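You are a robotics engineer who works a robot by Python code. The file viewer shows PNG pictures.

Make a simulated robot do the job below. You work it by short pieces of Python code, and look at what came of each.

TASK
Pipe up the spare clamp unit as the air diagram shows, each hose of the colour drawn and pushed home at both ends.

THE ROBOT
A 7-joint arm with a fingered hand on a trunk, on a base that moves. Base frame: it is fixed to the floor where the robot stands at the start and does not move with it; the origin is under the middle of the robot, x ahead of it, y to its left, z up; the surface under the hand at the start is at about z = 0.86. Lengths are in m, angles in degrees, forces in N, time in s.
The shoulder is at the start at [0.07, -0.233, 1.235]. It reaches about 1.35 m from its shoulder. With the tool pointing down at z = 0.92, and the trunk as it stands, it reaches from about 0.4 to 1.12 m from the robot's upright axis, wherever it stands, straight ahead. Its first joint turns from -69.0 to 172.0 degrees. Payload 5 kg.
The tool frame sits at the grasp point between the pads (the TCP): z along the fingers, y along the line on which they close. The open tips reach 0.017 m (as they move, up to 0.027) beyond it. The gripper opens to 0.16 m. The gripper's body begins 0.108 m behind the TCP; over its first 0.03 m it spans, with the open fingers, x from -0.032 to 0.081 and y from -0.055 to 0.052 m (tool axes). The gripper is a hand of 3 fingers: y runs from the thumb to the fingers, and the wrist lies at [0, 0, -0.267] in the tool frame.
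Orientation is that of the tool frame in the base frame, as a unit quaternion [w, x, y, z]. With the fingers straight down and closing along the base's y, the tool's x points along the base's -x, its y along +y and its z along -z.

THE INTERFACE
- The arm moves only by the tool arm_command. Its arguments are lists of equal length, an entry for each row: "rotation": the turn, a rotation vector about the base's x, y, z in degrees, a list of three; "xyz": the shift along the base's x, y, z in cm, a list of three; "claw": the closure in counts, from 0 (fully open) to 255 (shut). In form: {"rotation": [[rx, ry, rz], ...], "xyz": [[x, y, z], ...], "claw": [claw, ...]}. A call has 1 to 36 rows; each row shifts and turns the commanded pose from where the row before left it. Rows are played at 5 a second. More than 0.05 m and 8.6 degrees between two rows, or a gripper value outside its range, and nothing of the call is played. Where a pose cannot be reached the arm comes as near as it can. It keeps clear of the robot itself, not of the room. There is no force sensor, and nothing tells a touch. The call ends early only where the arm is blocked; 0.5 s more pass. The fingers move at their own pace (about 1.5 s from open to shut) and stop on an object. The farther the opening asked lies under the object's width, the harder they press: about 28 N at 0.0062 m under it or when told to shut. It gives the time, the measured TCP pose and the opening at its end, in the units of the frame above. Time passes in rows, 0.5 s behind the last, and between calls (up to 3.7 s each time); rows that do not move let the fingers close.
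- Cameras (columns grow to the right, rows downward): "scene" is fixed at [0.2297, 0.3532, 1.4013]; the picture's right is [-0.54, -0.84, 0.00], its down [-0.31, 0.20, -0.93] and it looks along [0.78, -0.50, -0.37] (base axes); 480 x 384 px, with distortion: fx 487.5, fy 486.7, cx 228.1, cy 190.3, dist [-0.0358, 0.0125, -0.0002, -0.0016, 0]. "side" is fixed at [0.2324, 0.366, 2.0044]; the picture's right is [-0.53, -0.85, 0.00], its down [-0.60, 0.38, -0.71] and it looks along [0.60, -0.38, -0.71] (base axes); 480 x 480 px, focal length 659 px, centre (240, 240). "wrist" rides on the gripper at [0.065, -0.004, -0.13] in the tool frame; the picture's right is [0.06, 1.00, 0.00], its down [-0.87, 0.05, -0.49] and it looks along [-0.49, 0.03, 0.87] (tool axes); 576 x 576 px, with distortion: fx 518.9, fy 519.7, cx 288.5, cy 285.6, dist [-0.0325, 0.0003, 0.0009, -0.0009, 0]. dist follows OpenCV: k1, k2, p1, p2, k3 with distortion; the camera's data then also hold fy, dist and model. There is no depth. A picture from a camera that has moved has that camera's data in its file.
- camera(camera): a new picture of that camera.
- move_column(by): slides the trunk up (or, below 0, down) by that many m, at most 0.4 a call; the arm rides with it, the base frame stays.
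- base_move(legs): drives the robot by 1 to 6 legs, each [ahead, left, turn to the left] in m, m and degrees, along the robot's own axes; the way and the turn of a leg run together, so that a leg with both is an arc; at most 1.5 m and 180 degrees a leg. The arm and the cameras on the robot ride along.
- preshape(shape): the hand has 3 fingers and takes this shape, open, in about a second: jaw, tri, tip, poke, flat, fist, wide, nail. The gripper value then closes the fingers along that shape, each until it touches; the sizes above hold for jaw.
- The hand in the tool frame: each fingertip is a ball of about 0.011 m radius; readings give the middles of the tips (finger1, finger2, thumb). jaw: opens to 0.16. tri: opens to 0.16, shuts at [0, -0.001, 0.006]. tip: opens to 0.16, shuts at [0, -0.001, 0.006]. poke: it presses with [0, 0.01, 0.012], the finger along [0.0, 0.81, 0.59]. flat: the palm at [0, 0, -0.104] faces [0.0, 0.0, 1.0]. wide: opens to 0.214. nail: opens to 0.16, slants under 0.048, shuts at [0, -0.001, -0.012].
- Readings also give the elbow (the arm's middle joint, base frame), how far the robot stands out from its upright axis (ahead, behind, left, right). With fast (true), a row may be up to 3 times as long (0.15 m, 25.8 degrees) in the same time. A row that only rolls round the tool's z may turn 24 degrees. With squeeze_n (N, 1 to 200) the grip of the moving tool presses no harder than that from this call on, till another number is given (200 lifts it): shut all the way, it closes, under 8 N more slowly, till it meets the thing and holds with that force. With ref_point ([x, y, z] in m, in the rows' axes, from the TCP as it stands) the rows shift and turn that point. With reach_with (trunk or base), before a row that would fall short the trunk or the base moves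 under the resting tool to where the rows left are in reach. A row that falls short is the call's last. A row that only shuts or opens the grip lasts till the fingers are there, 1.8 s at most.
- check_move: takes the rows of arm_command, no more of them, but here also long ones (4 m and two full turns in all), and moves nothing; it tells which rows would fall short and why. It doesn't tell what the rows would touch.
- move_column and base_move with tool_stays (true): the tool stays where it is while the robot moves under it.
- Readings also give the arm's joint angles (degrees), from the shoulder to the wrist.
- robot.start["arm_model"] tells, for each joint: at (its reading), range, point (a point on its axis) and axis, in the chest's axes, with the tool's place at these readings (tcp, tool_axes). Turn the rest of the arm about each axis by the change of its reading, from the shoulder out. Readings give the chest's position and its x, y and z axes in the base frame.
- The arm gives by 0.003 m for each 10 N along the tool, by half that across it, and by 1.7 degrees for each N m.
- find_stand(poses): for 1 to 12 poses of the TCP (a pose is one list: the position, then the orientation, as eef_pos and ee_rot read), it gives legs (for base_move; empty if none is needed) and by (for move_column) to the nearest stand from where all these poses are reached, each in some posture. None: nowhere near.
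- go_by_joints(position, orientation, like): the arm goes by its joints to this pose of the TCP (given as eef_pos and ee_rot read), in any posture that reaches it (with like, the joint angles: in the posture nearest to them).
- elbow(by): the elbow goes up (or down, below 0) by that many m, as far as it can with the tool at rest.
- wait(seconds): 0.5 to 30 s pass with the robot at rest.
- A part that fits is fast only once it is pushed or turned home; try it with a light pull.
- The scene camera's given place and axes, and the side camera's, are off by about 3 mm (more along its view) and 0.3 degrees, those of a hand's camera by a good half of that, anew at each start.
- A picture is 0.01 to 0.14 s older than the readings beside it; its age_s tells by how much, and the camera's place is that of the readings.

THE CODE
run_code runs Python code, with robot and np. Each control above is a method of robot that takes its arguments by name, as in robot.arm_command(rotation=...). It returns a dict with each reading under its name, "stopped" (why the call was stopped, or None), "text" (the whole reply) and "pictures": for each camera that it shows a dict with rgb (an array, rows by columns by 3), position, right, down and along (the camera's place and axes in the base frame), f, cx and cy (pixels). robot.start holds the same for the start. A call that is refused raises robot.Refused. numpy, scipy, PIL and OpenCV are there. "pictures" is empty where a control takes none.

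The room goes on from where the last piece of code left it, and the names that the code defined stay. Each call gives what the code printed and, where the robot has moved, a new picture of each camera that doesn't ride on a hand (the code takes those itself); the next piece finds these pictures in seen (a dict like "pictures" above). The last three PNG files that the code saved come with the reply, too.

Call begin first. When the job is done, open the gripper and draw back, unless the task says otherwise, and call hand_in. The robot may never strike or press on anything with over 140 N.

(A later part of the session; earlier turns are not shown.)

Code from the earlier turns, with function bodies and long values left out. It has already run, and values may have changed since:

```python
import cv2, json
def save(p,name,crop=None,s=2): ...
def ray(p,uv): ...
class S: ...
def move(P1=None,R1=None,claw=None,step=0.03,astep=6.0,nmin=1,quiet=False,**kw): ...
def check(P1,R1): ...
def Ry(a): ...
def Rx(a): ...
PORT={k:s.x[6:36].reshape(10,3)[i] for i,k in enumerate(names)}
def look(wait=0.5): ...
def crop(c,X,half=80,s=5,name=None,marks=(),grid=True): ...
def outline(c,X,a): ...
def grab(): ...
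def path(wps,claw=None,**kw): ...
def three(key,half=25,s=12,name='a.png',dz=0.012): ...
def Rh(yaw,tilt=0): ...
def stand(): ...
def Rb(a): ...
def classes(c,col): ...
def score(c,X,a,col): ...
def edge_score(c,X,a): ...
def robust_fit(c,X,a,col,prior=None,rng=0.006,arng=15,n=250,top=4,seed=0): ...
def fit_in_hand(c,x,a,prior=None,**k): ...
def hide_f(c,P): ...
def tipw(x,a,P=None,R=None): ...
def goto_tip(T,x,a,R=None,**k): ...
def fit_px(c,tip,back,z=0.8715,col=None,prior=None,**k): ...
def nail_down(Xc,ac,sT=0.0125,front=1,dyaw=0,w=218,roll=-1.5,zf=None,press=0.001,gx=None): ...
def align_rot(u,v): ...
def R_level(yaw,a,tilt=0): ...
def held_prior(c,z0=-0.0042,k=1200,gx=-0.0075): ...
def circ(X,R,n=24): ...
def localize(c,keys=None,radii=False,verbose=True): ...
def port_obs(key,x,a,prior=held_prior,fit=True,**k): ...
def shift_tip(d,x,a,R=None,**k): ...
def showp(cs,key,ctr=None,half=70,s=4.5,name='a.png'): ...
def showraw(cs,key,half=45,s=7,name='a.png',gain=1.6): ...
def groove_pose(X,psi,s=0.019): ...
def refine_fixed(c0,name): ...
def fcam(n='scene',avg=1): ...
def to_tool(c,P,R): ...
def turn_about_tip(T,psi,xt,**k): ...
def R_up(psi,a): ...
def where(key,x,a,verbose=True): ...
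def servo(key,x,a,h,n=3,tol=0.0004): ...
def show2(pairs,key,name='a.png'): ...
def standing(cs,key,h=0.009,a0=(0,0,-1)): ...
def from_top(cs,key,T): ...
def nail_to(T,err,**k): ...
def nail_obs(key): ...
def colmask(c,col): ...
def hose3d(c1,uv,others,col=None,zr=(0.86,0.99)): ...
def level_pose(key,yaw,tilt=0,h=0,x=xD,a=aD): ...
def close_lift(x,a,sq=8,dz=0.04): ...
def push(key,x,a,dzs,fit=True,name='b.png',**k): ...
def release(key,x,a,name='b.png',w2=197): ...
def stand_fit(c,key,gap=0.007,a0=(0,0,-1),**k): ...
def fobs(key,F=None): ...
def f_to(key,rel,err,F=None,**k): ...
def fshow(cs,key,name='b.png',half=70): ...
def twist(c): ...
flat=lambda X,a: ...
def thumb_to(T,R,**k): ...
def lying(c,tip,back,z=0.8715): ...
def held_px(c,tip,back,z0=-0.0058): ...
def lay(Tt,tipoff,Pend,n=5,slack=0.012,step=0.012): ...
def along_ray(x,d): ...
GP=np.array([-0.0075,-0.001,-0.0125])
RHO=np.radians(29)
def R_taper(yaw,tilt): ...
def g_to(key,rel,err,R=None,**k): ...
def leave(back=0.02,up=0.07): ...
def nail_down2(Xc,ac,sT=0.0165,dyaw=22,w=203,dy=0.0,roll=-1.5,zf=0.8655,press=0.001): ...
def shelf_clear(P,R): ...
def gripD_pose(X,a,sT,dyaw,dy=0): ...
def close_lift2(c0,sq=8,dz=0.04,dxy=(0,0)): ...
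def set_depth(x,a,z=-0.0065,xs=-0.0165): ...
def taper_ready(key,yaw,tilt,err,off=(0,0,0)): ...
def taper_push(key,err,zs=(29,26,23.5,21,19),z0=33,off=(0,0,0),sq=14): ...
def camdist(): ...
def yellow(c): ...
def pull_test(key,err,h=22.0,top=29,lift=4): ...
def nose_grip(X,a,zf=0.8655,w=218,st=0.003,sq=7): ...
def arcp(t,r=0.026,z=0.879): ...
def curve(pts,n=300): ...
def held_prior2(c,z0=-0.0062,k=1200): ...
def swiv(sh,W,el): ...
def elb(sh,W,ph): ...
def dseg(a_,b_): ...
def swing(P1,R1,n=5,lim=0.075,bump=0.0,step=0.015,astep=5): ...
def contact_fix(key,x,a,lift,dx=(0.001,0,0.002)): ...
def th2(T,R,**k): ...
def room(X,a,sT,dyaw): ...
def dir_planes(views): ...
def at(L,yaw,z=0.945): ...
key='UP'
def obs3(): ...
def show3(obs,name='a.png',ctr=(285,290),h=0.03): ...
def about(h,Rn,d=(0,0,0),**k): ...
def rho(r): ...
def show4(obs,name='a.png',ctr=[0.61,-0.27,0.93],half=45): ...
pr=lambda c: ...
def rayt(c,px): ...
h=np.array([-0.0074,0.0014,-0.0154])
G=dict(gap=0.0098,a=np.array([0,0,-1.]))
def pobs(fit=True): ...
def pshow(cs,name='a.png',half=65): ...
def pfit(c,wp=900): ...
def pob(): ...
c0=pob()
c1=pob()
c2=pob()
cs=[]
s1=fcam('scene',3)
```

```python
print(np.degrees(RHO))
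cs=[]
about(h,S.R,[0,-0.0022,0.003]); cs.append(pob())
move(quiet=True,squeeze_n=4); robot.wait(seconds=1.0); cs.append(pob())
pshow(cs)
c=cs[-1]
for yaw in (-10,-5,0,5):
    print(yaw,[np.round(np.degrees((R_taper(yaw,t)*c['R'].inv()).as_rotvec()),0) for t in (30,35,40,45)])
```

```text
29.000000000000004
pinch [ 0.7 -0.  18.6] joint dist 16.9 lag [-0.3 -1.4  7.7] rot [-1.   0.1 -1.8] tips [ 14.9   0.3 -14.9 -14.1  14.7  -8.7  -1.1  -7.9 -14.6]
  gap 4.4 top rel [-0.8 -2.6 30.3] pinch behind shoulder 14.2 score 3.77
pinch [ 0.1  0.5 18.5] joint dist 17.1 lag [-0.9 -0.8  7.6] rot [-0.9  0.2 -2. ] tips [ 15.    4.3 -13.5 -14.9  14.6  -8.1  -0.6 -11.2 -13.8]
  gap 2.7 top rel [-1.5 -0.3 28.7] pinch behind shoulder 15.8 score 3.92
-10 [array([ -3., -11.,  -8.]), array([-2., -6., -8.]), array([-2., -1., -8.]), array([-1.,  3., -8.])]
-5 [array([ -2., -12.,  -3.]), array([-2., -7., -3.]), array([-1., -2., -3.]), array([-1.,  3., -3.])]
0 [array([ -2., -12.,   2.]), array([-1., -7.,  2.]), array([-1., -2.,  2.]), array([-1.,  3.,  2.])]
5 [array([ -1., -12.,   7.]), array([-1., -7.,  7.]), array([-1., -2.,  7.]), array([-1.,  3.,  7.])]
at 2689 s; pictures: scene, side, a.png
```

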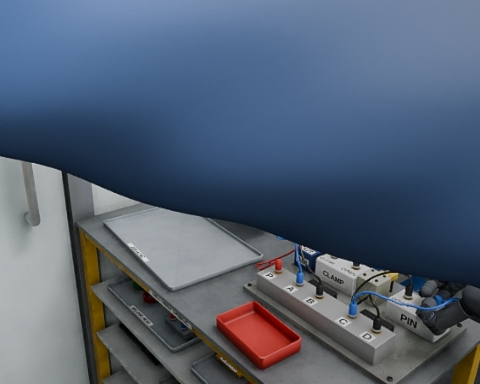

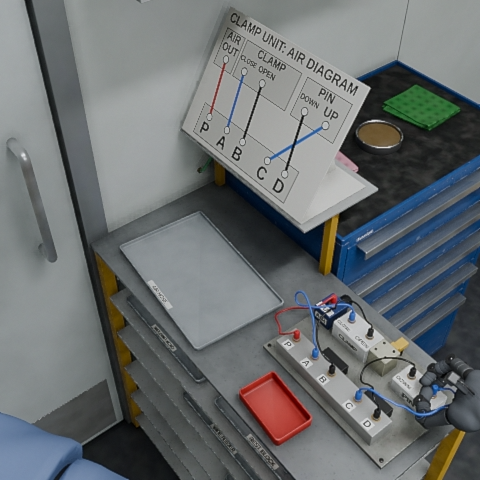

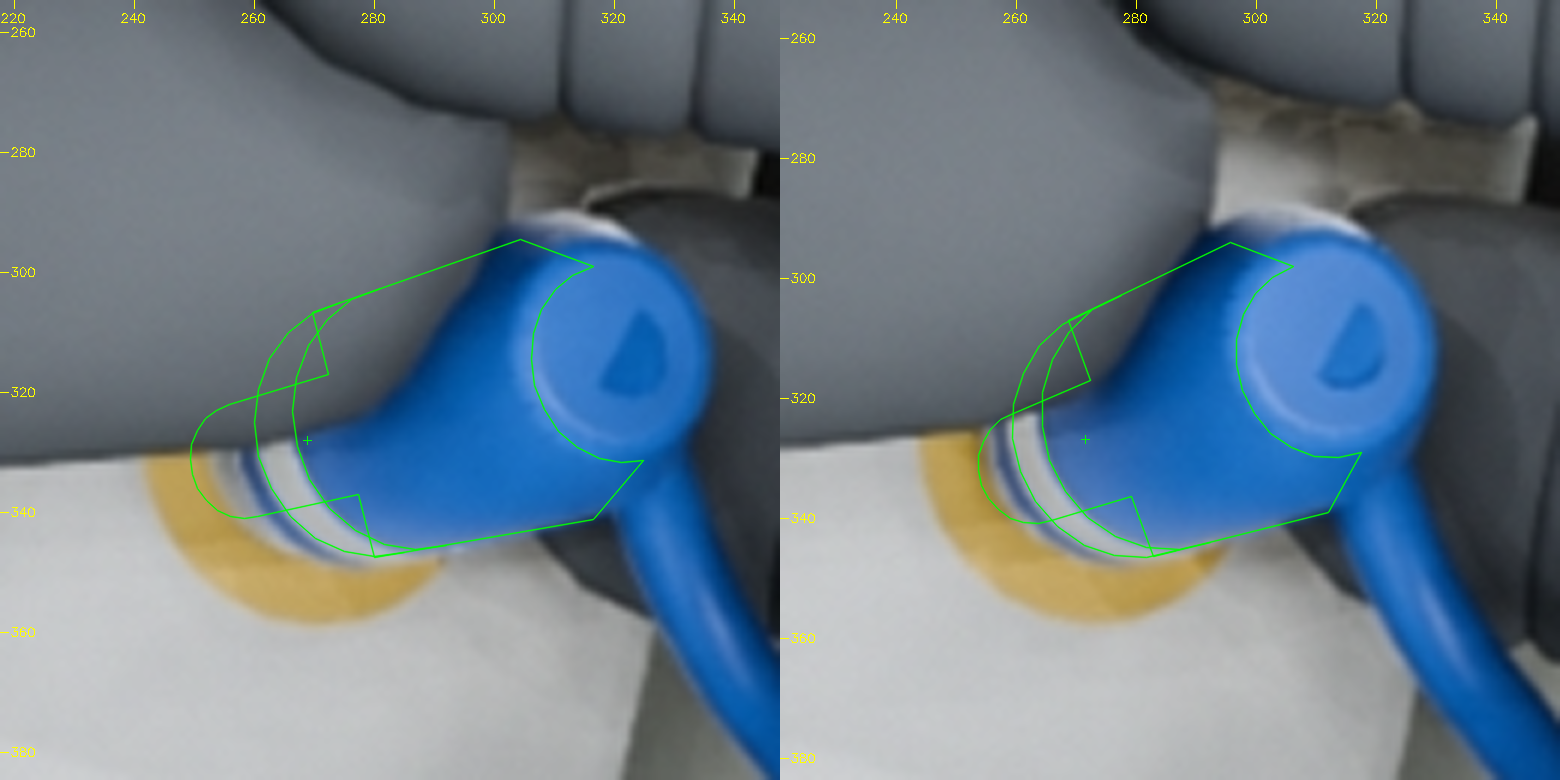

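```python
def sob():
    c=pobs(False); X,A,T=stand_fit(c,key,max(G['gap'],0.0005),rng=0.002,arng=3); c['fit']=(X,A); return c
cs=[]
move(claw=232,quiet=True); robot.wait(seconds=1.0); cs.append(sob())
about(h,S.R,[0,0,0.004]); cs.append(sob())
about(h,S.R,[0,0,0.005]); cs.append(sob())
pshow(cs)
```

```text
pinch [-0.2  1.8 17.4] joint dist 16.6 lag [-1.1  0.4  6.6] rot [-0.8  0.  -2.2] tips [ 14.6  16.3 -11.6 -15.4  17.9 -11.4   0.1 -20.1 -13.1]
UP gap mm 7.1 top rel [-3.5  3.2 32.8] lean 7.6 score 4.19
pinch [ 0.   1.4 21.6] joint dist 20.4 lag [-1.   0.   6.7] rot [-0.8  0.  -2.1] tips [ 14.6  16.3 -11.6 -14.6  18.3 -12.2   0.1 -20.1 -13.1]
UP gap mm 9.9 top rel [-3.9  3.9 35.7] lean 7.1 score 4.25
pinch [-0.2  0.9 25.3] joint dist 23.8 lag [-1.2 -0.4  5.4] rot [-0.8  0.  -2. ] tips [ 14.6  16.3 -11.6 -14.6  18.3 -12.2   0.1 -20.1 -13.1]
UP gap mm 7.3 top rel [-3.4  2.6 33.2] lean 6.8 score 4.16
at 2695 s; pictures: scene, side, a.png
```

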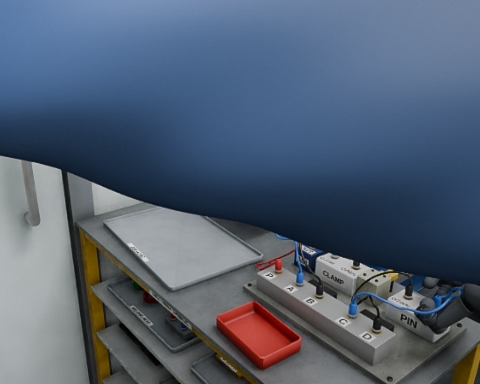

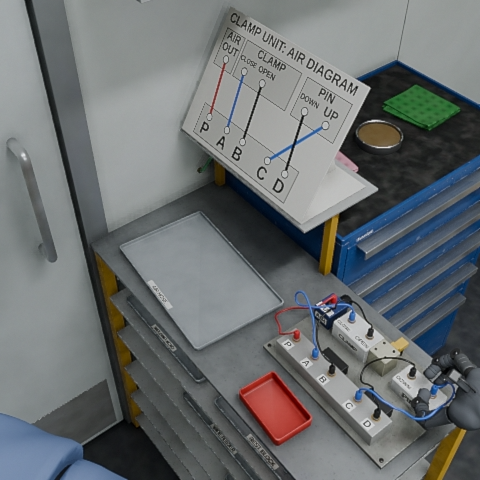

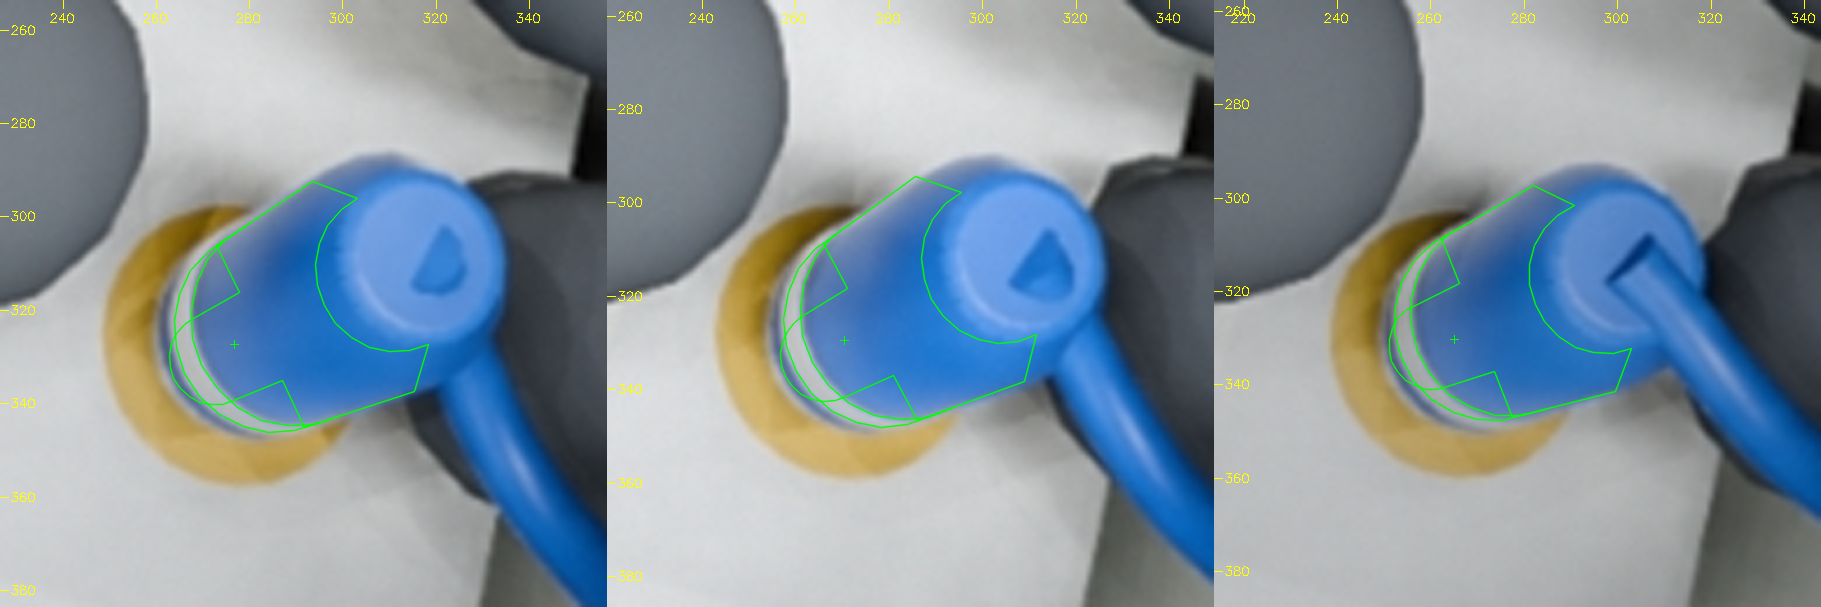

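```python
def vgap(c,uv):
    o,v=ray(c,uv); t=((PORT[key]-o)[:2]@v[:2])/(v[:2]@v[:2]); q=o+t*v-PORT[key]; return np.round(q*1e3-[0,0,26.1],1)
print(vgap(cs[0],(317,309)),vgap(cs[1],(309,310)),vgap(cs[2],(302,312)))
err=np.array([-0.0011,-0.0002,0.0055])
print(np.round((cs[-1]['P']+cs[-1]['R'].apply(GP)-PORT[key])*1e3,1))
g_to(key,[0,0,32],err,step=0.003); c1=fobs(key,GP)
s1=fcam('scene',3); s2=fcam('side',3)
save(np.hstack([crop(c1,PORT[key]+[0,0,0.016],90,4,marks=[PORT[key],PORT[key]+[0,0,0.0266]]),crop(s1,PORT[key]+[0,0,0.02],30,12,marks=[PORT[key],PORT[key]+[0,0,0.0266]])]),'a.png',s=1)
save(c1['rgb'],'b.png',s=1.5)
```

```text
[-0.1 -0.1  1.3] [0.2 0.3 2.1] [0.1 0.1 2.2]
[ 1.2  3.  22.5]
pad rel port [-0.1  0.5 33.5] lag [-1.2 -0.2  7. ] f2 [-15.2  17.2 -11.3] ['DOWN', 'UP']
at 2696 s; pictures: scene, side, a.png, b.png
```

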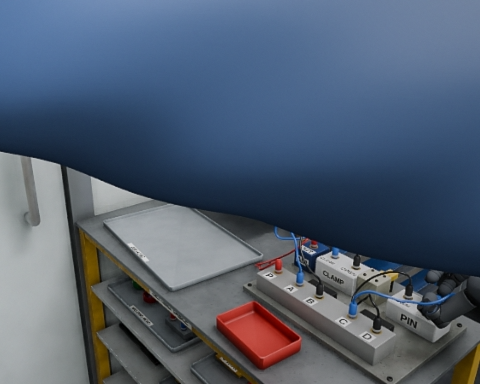

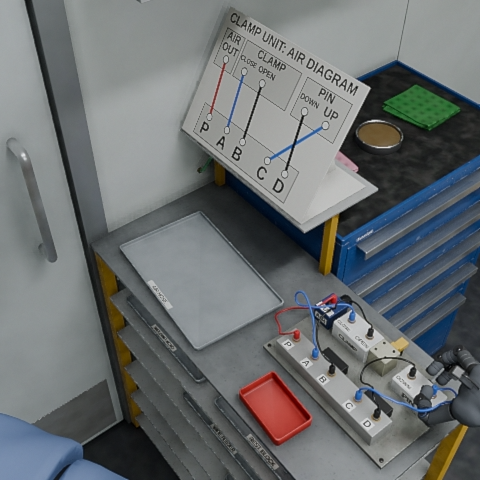

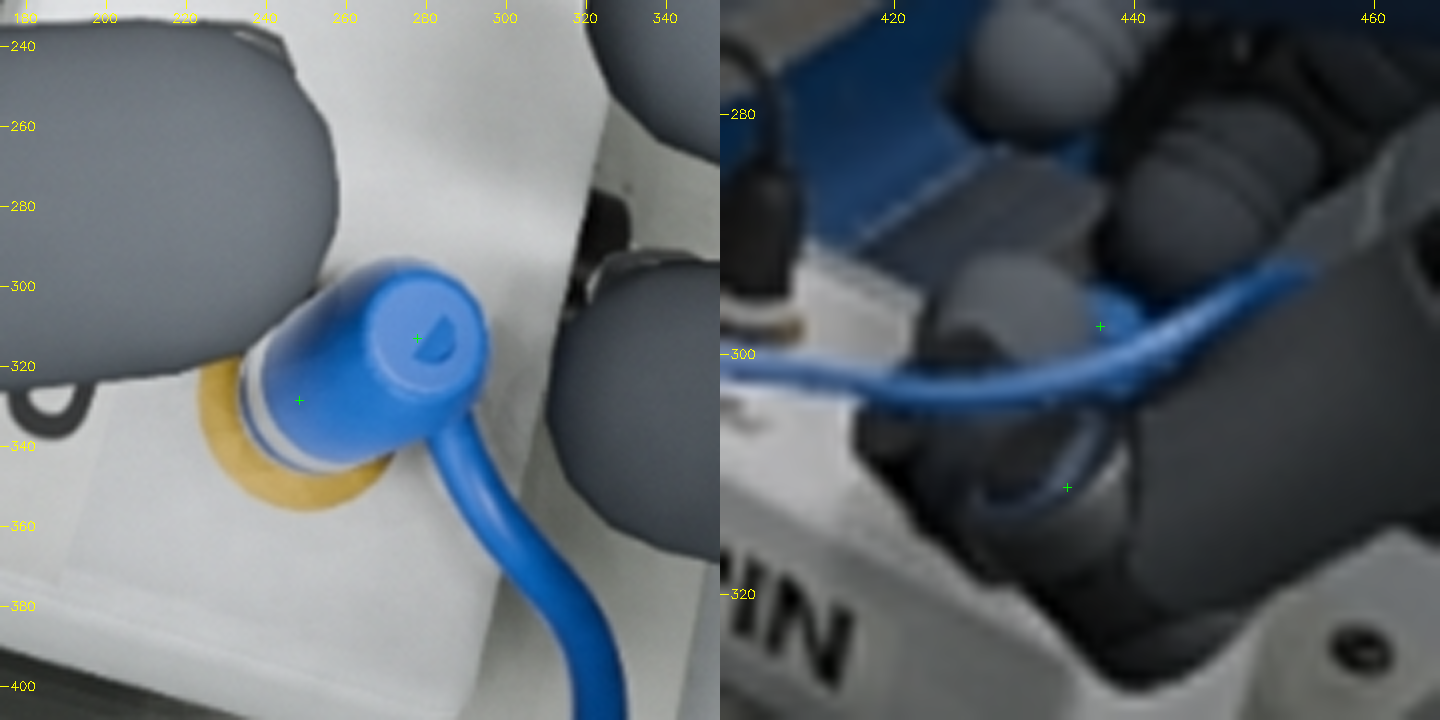

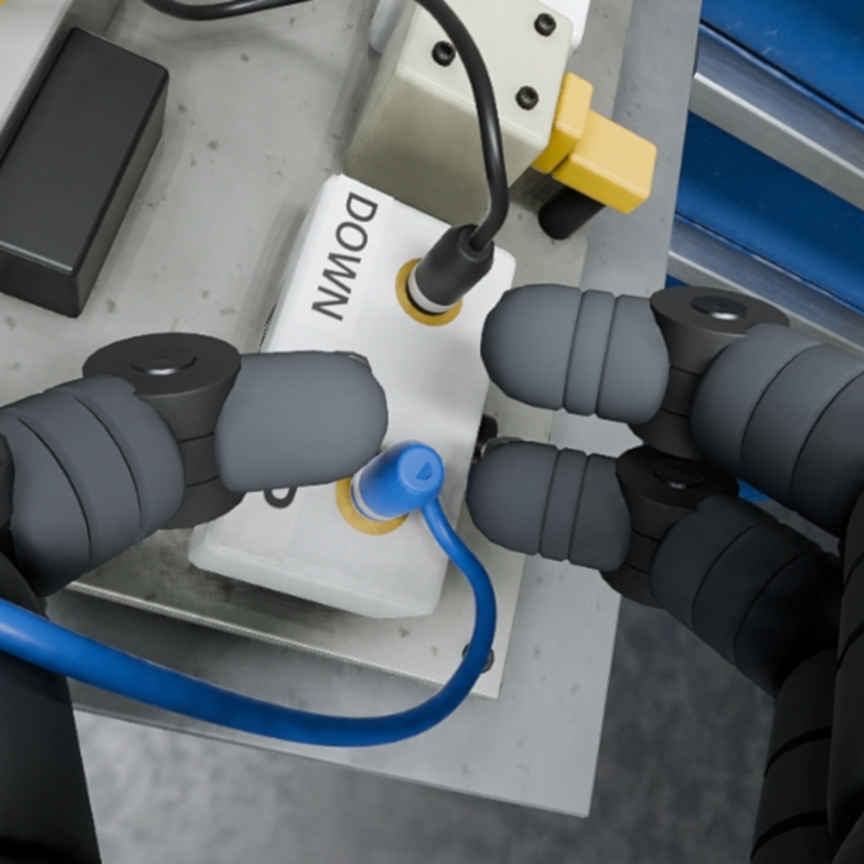

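```python
err=np.array([-0.0012,-0.0002,0.0065])
move(claw=255,quiet=True,squeeze_n=20); robot.wait(seconds=1.2); cs=[fobs(key,GP)]
for z in (31,29,27,25):
    g_to(key,[0,0,z],err,step=0.002); cs.append(fobs(key,GP))
fshow(cs,key,half=70)
```

```text
pad rel port [ 0.7 -1.  34.6] lag [-0.3 -1.7  8.1] f2 [-14.2   8.2 -12.4] ['DOWN', 'UP']
pad rel port [ 0.5 -1.1 34.3] lag [-0.6 -1.8  9.7] f2 [-14.2   8.2 -12.4] ['DOWN', 'UP']
pad rel port [ 0.7 -0.8 34. ] lag [-0.5 -1.5 11.4] f2 [-14.2   8.2 -12.4] ['DOWN', 'UP']
pad rel port [ 1.2 -1.1 30.4] lag [ 0.1 -1.8  9.8] f2 [-14.2   8.2 -12.4] ['DOWN', 'UP']
pad rel port [ 1.3 -1.3 29.8] lag [ 0.1 -2.  11.2] f2 [-14.2   8.2 -12.4] ['DOWN', 'UP']
at 2703 s; pictures: scene, side, b.png
```

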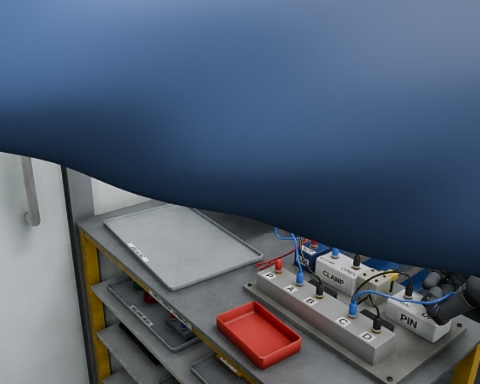

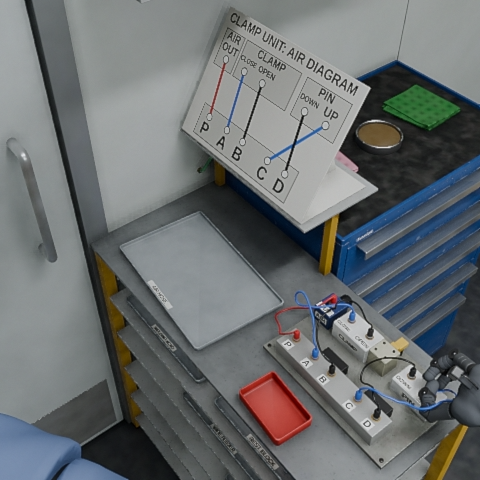

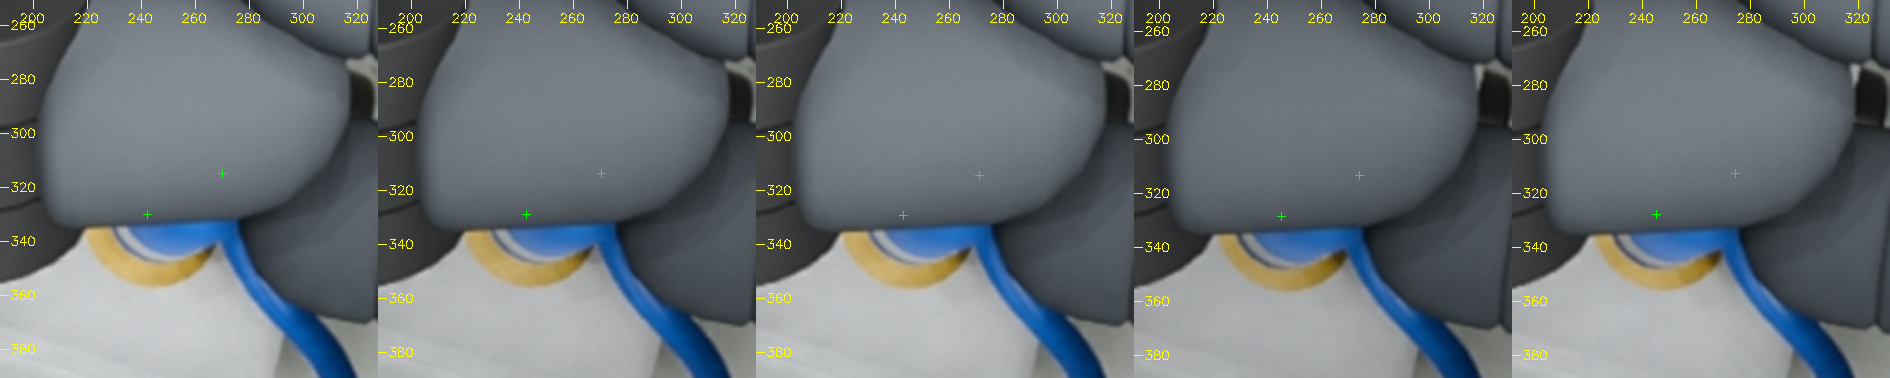

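```python
cs=[]
for z in (23.5,22.3):
    g_to(key,[0,0,z],err,step=0.002); cs.append(fobs(key,GP))
g_to(key,[0,0,29],err,step=0.003); cs.append(fobs(key,GP))
move(claw=226,quiet=True); robot.wait(seconds=1); cs.append(fobs(key,GP))
fshow(cs,key,half=70)
save(crop(cs[-1],PORT[key]+[0,0,0.016],60,7,marks=[PORT[key],PORT[key]+[0,0,0.0266]]+outline(cs[-1],PORT[key]+[0,0,0.0005],np.array([0,0,-1.]))),'a.png',s=1)
```

```text
pad rel port [ 0.8 -1.5 30.1] lag [-0.3 -2.2 13. ] f2 [-14.2   8.2 -12.4] ['DOWN', 'UP']
pad rel port [ 1.  -1.6 29.8] lag [-0.1 -2.3 13.9] f2 [-14.2   8.2 -12.4] ['DOWN', 'UP']
pad rel port [ 1.1 -1.2 30.4] lag [-0.  -1.9  7.9] f2 [-14.2   8.2 -12.4] ['DOWN', 'UP']
pad rel port [ 0.6  0.6 28.4] lag [-0.5 -0.1  5.8] f2 [-15.2  19.6 -11.7] ['DOWN', 'UP']
at 2709 s; pictures: scene, side, b.png, a.png
```

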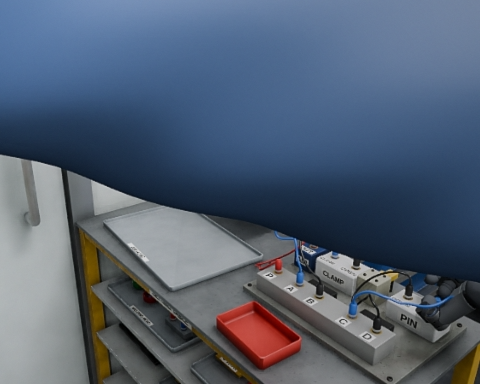

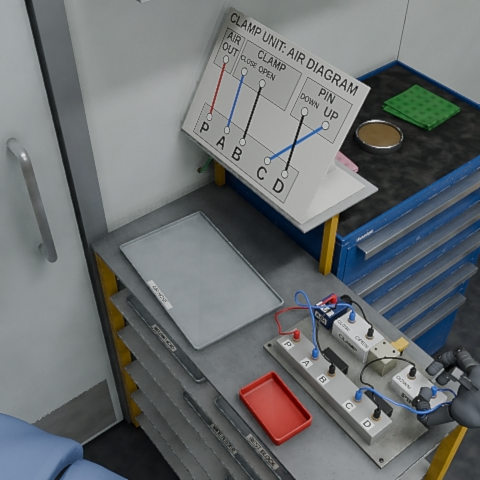

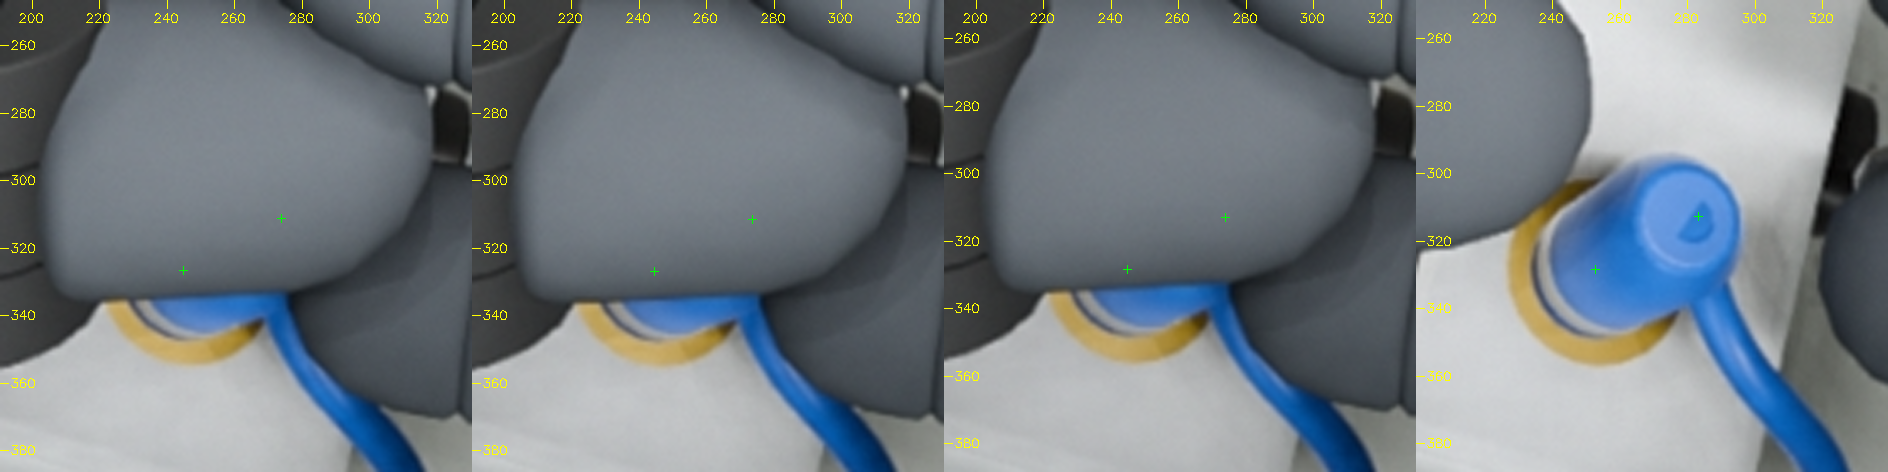

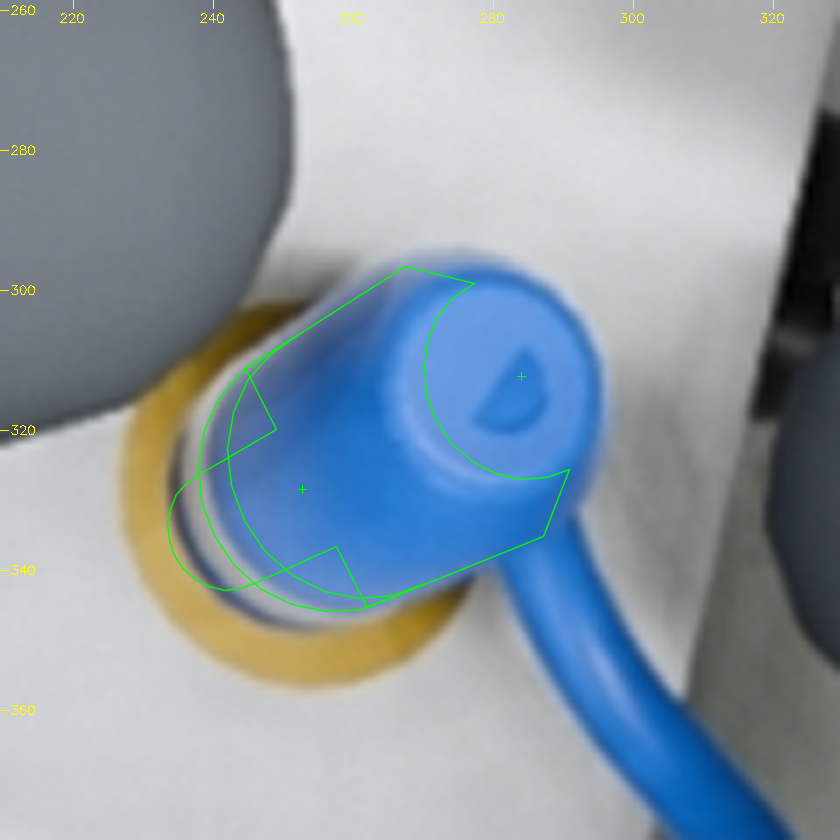

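```python
err=np.array([-0.0005,-0.0001,0.0058])
pull_test(key,err,h=20.0,top=28,lift=4)
```

```text
pad rel port [-0.1 -0.1 21. ] lag [-0.5 -0.7  6.8] f2 [-15.6  14.  -10.8] ['DOWN', 'UP']
pad rel port [-0.9 -0.4 25.1] lag [-1.3 -1.1  6.9] f2 [-15.6  14.  -10.8] ['DOWN', 'UP']
pad rel port [-0.9  0.1 33. ] lag [-1.3 -0.6  6.8] f2 [-14.3  27.9 -11.4] ['DOWN', 'UP']
UP gap mm 8.1 top rel [-3.2  2.6 34.1] lean 3.0 score 3.52
at 2721 s; pictures: scene, side, b.png
```

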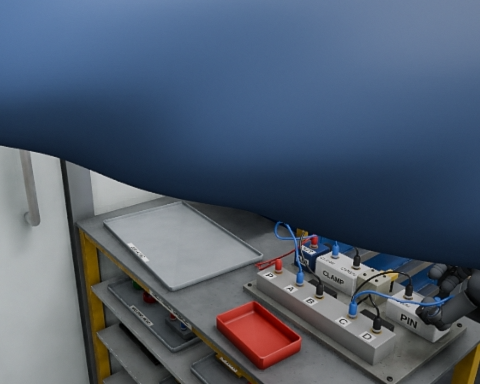

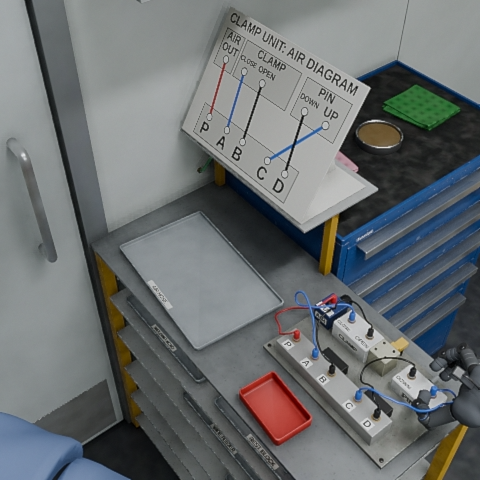

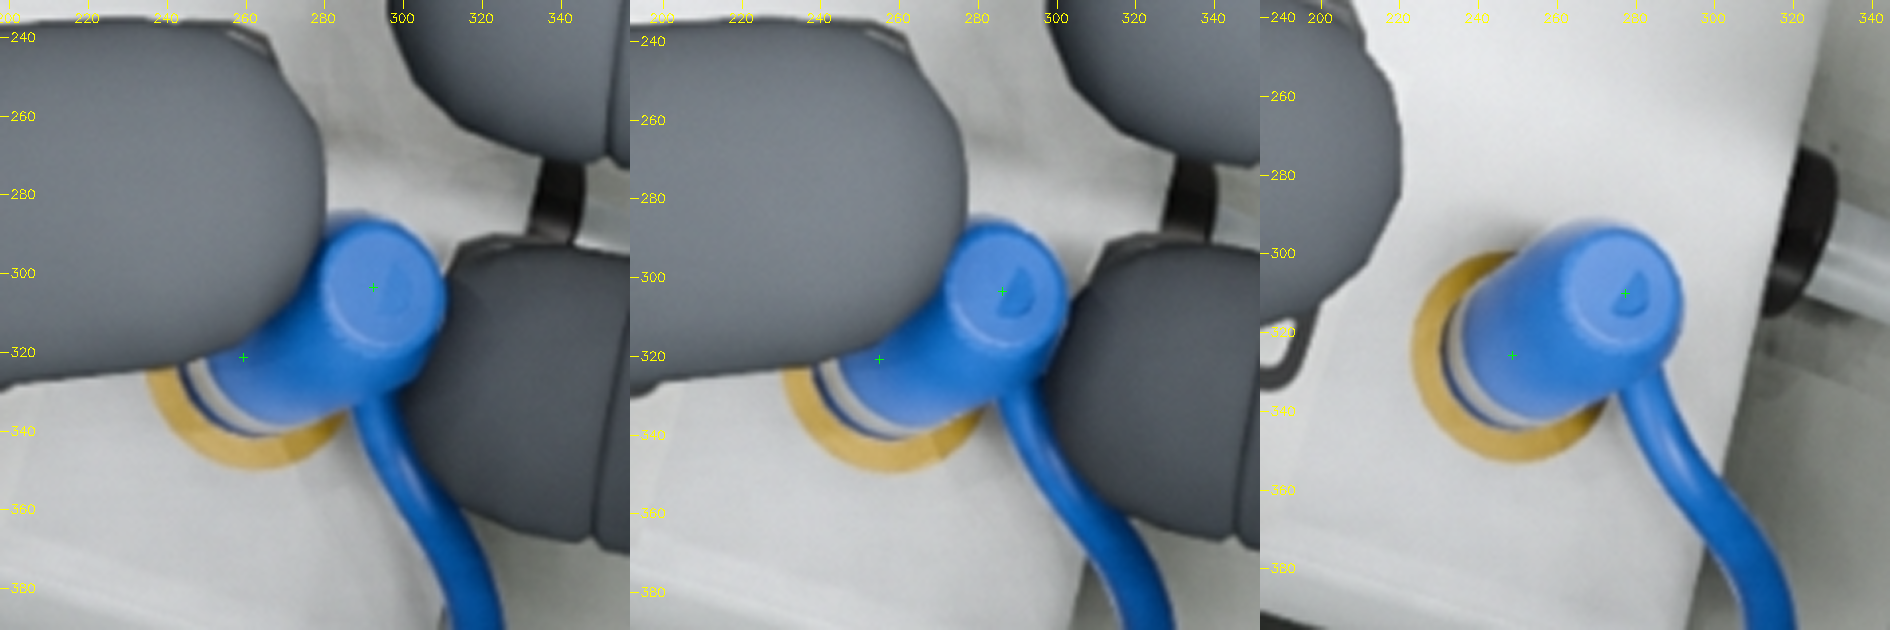

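```python
err=np.array([-0.0008,-0.0005,0.0066])
g_to(key,[0,0,28],err,claw=226,step=0.003); robot.wait(seconds=1)
g_to(key,[0,0,18.5],err,step=0.003); c0=fobs(key,GP)
move(claw=255,quiet=True,squeeze_n=6); robot.wait(seconds=2.5); c1=fobs(key,GP)
g_to(key,[0,0,20.5],err,step=0.001); c2=fobs(key,GP)
g_to(key,[0,0,22.5],err,step=0.001); c3=fobs(key,GP)
g_to(key,[0,0,20.5],err,step=0.002)
move(claw=226,quiet=True); robot.wait(seconds=0.8); c4=fobs(key,GP)
fshow([c1,c2,c3,c4],key,half=70)
```

```text
pad rel port [ 0.3  0.9 19.7] lag [-0.4 -0.2  7.8] f2 [-15.6  19.9 -12.1] ['DOWN', 'UP']
pad rel port [ 0.6  0.6 19.1] lag [-0.1 -0.5  7.1] f2 [-14.8  15.2 -11.1] ['DOWN', 'UP']
pad rel port [ 0.4  0.1 19.7] lag [-0.3 -0.9  5.8] f2 [-15.3  14.2 -11.9] ['DOWN', 'UP']
pad rel port [ 0.2  0.4 22.8] lag [-0.5 -0.7  6.9] f2 [-15.3  14.2 -11.9] ['DOWN', 'UP']
pad rel port [ 0.4  1.1 21. ] lag [-0.3 -0.   7. ] f2 [-14.1  19.2 -11.9] ['DOWN', 'UP']
at 2733 s; pictures: scene, side, b.png
```

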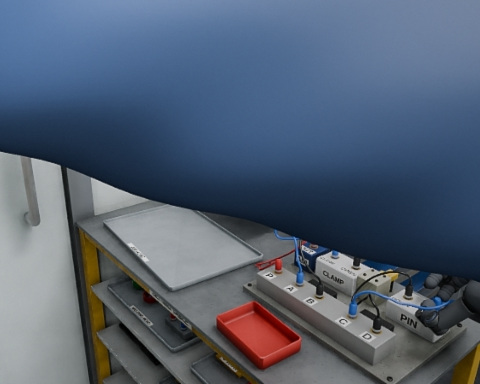

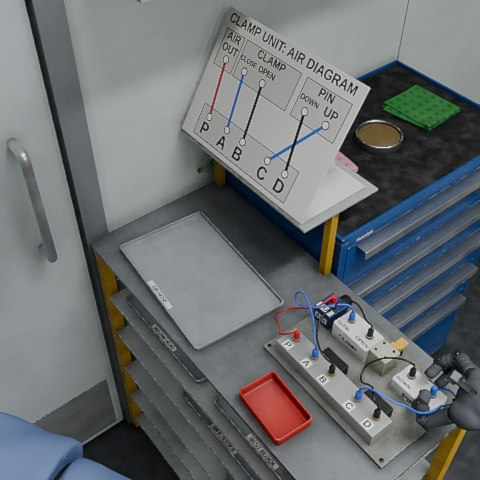

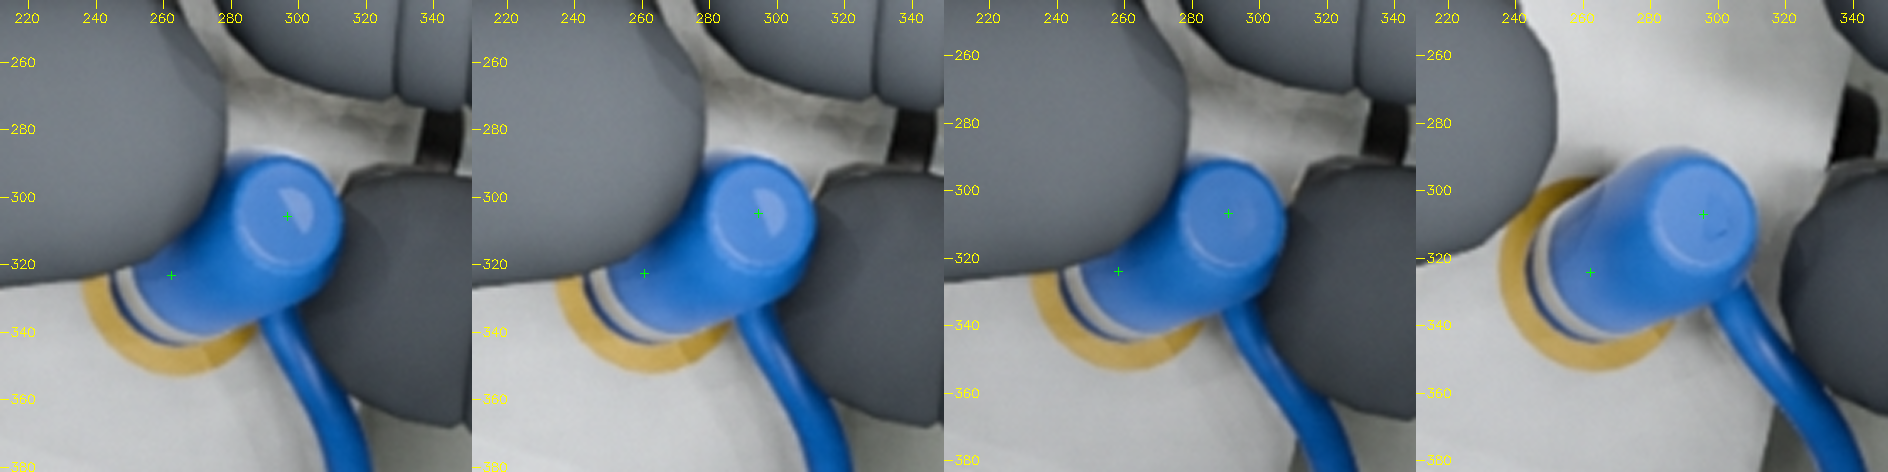

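```python
def shot3(name='a.png',ctr=None):
    c=look(0.8); s1=fcam('scene',2); s2=fcam('side',2); ctr=PORT['UP']+[0,0.03,0.03] if ctr is None else ctr
    im=cv2.resize(np.asarray(c['rgb']),(660,660),interpolation=cv2.INTER_CUBIC)
    save(np.hstack([im,crop(s1,ctr,55,6),crop(s2,ctr,55,6)]),name,s=1); print(camdist(),np.round(c['tips']*1e3)); return c
g_to(key,[0,0,36],err,claw=205,step=0.004)
Rn=R_level(-2,rho(15),58); print(check(PORT[key]+[0,0,0.04]-Rn.apply(GP)-err,Rn))
g_to(key,[0,0,38],err,Rn,step=0.004,astep=3)
c=shot3('a.png')
move(claw=140,quiet=True); c=shot3('b.png')
```

```text
every row is in reach
fingertips at the last pose, as now bent (base frame): [[0.633, -0.321, 0.966], [0.608, -0.327, 0.95], [0.612, -0.272, 0.951]]
(np.float64(0.198), array([0.2535, 0.1021, 1.3723])) [[ 15.  26. -12.]
 [-15.  26. -11.]
 [ -0. -27. -12.]]
(np.float64(0.198), array([0.2535, 0.1021, 1.3723])) [[ 15.  47.   6.]
 [-15.  47.   7.]
 [  0. -47.   5.]]
at 2739 s; pictures: scene, side, a.png, b.png
```

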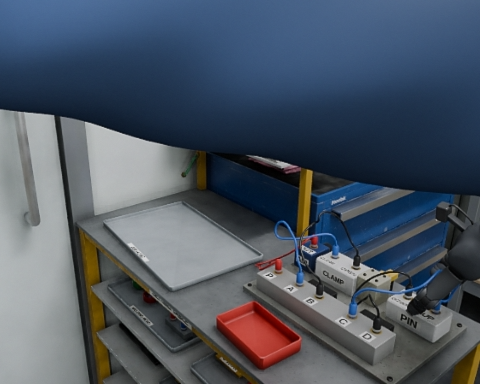

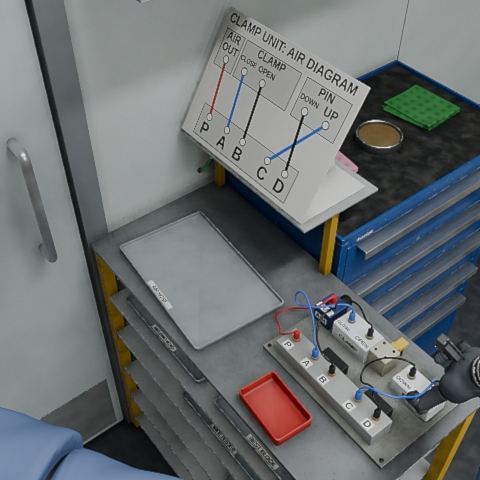

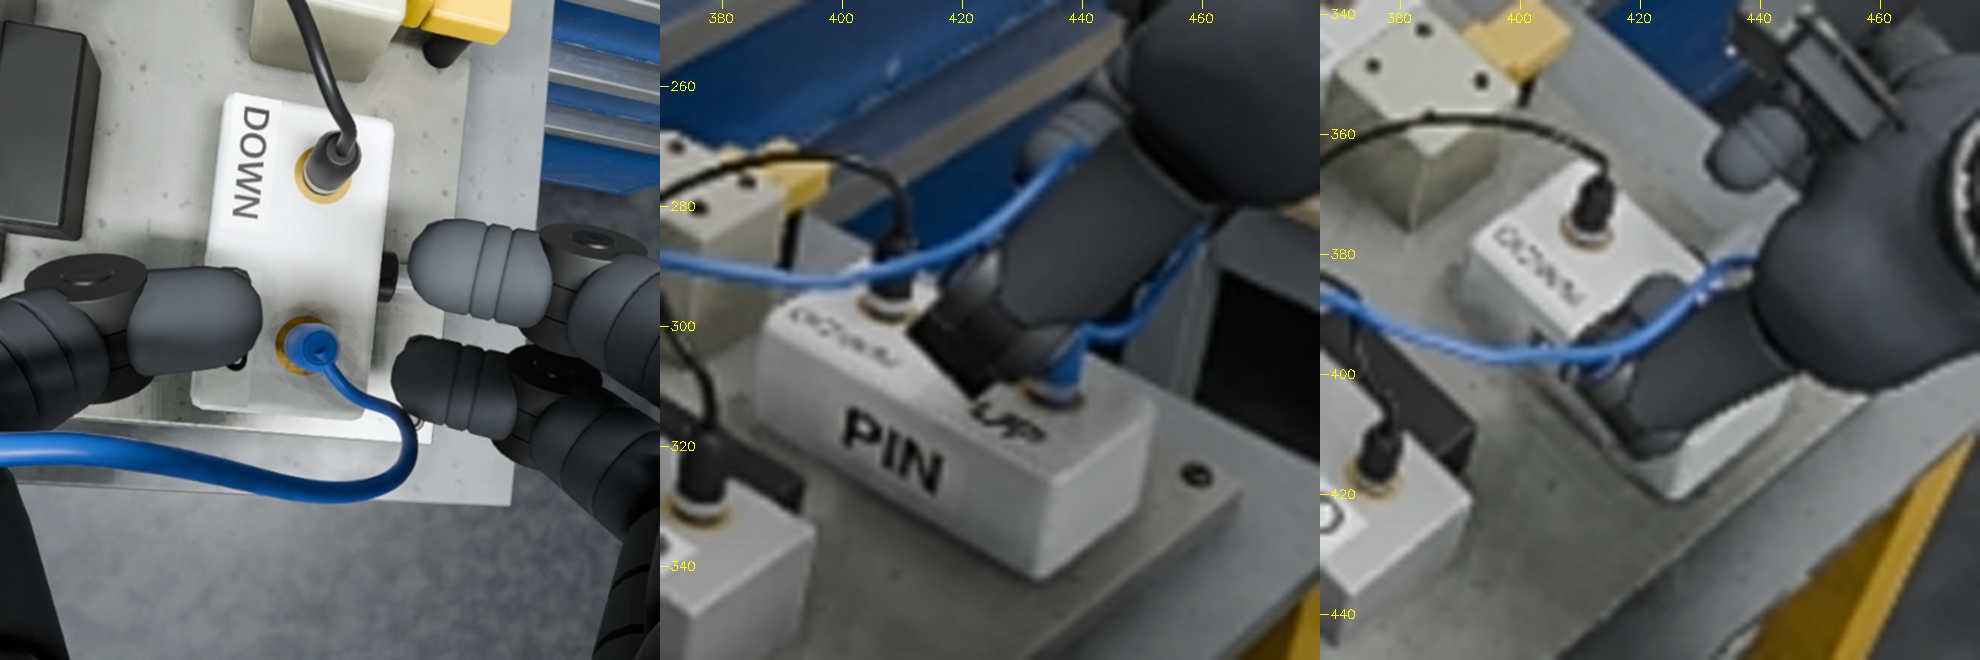

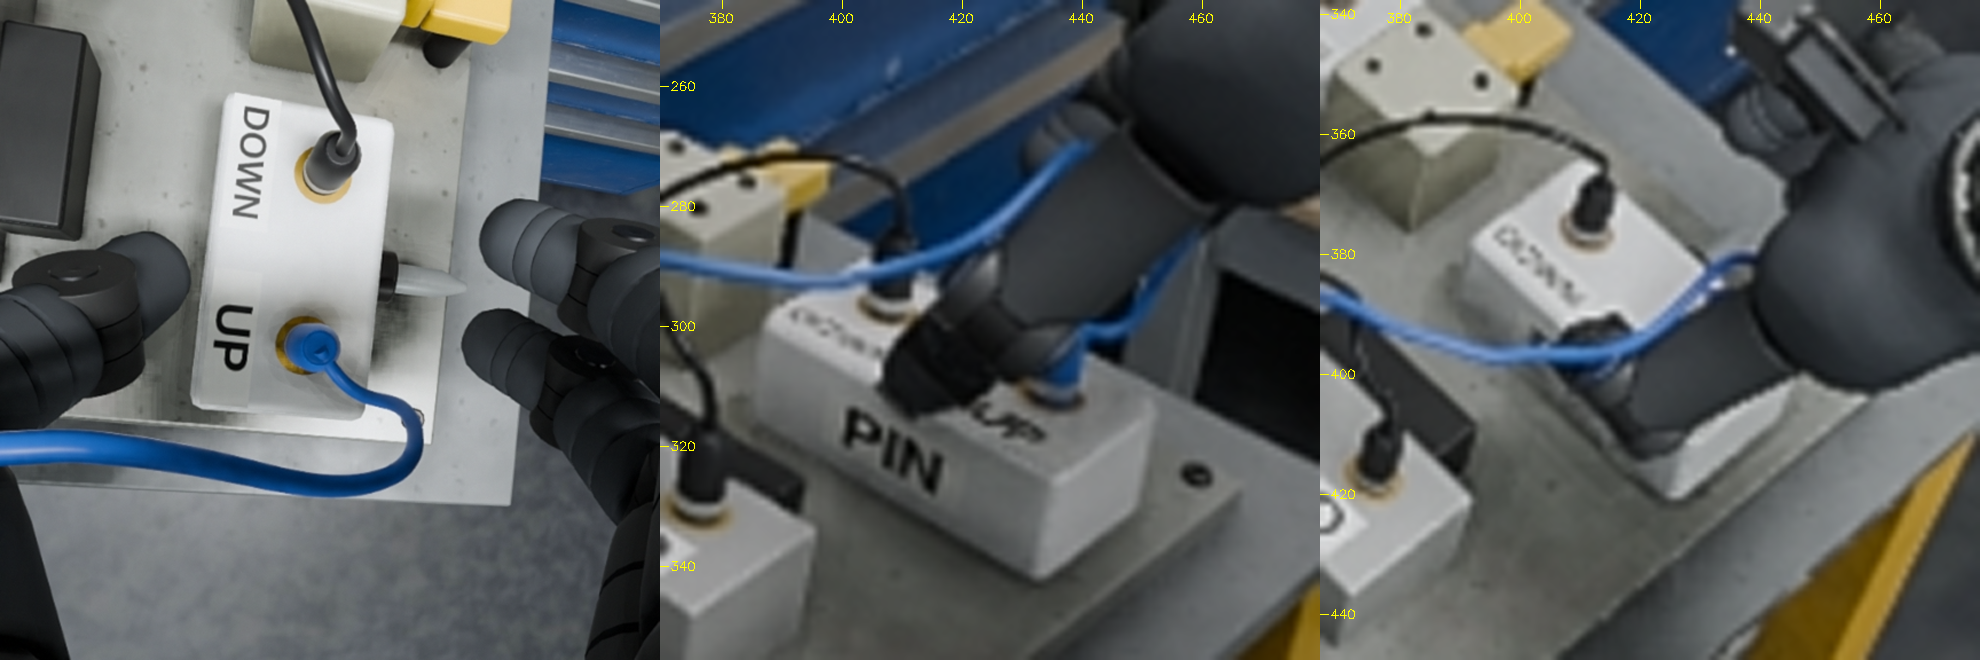

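```python
move(S.P+[-0.012,0.008,0.012],claw=60,step=0.005,quiet=True); c=shot3('a.png')
move(S.P+[-0.015,0.006,0.012],step=0.005,quiet=True); c=shot3('b.png')
```

```text
(np.float64(0.187), array([0.2432, 0.1116, 1.3786])) [[ 15.  71.   6.]
 [-15.  72.   7.]
 [ -0. -73.   5.]]
(np.float64(0.174), array([0.2288, 0.1241, 1.3839])) [[ 15.  71.   6.]
 [-15.  72.   7.]
 [ -0. -73.   5.]]
at 2743 s; pictures: scene, side, a.png, b.png
```

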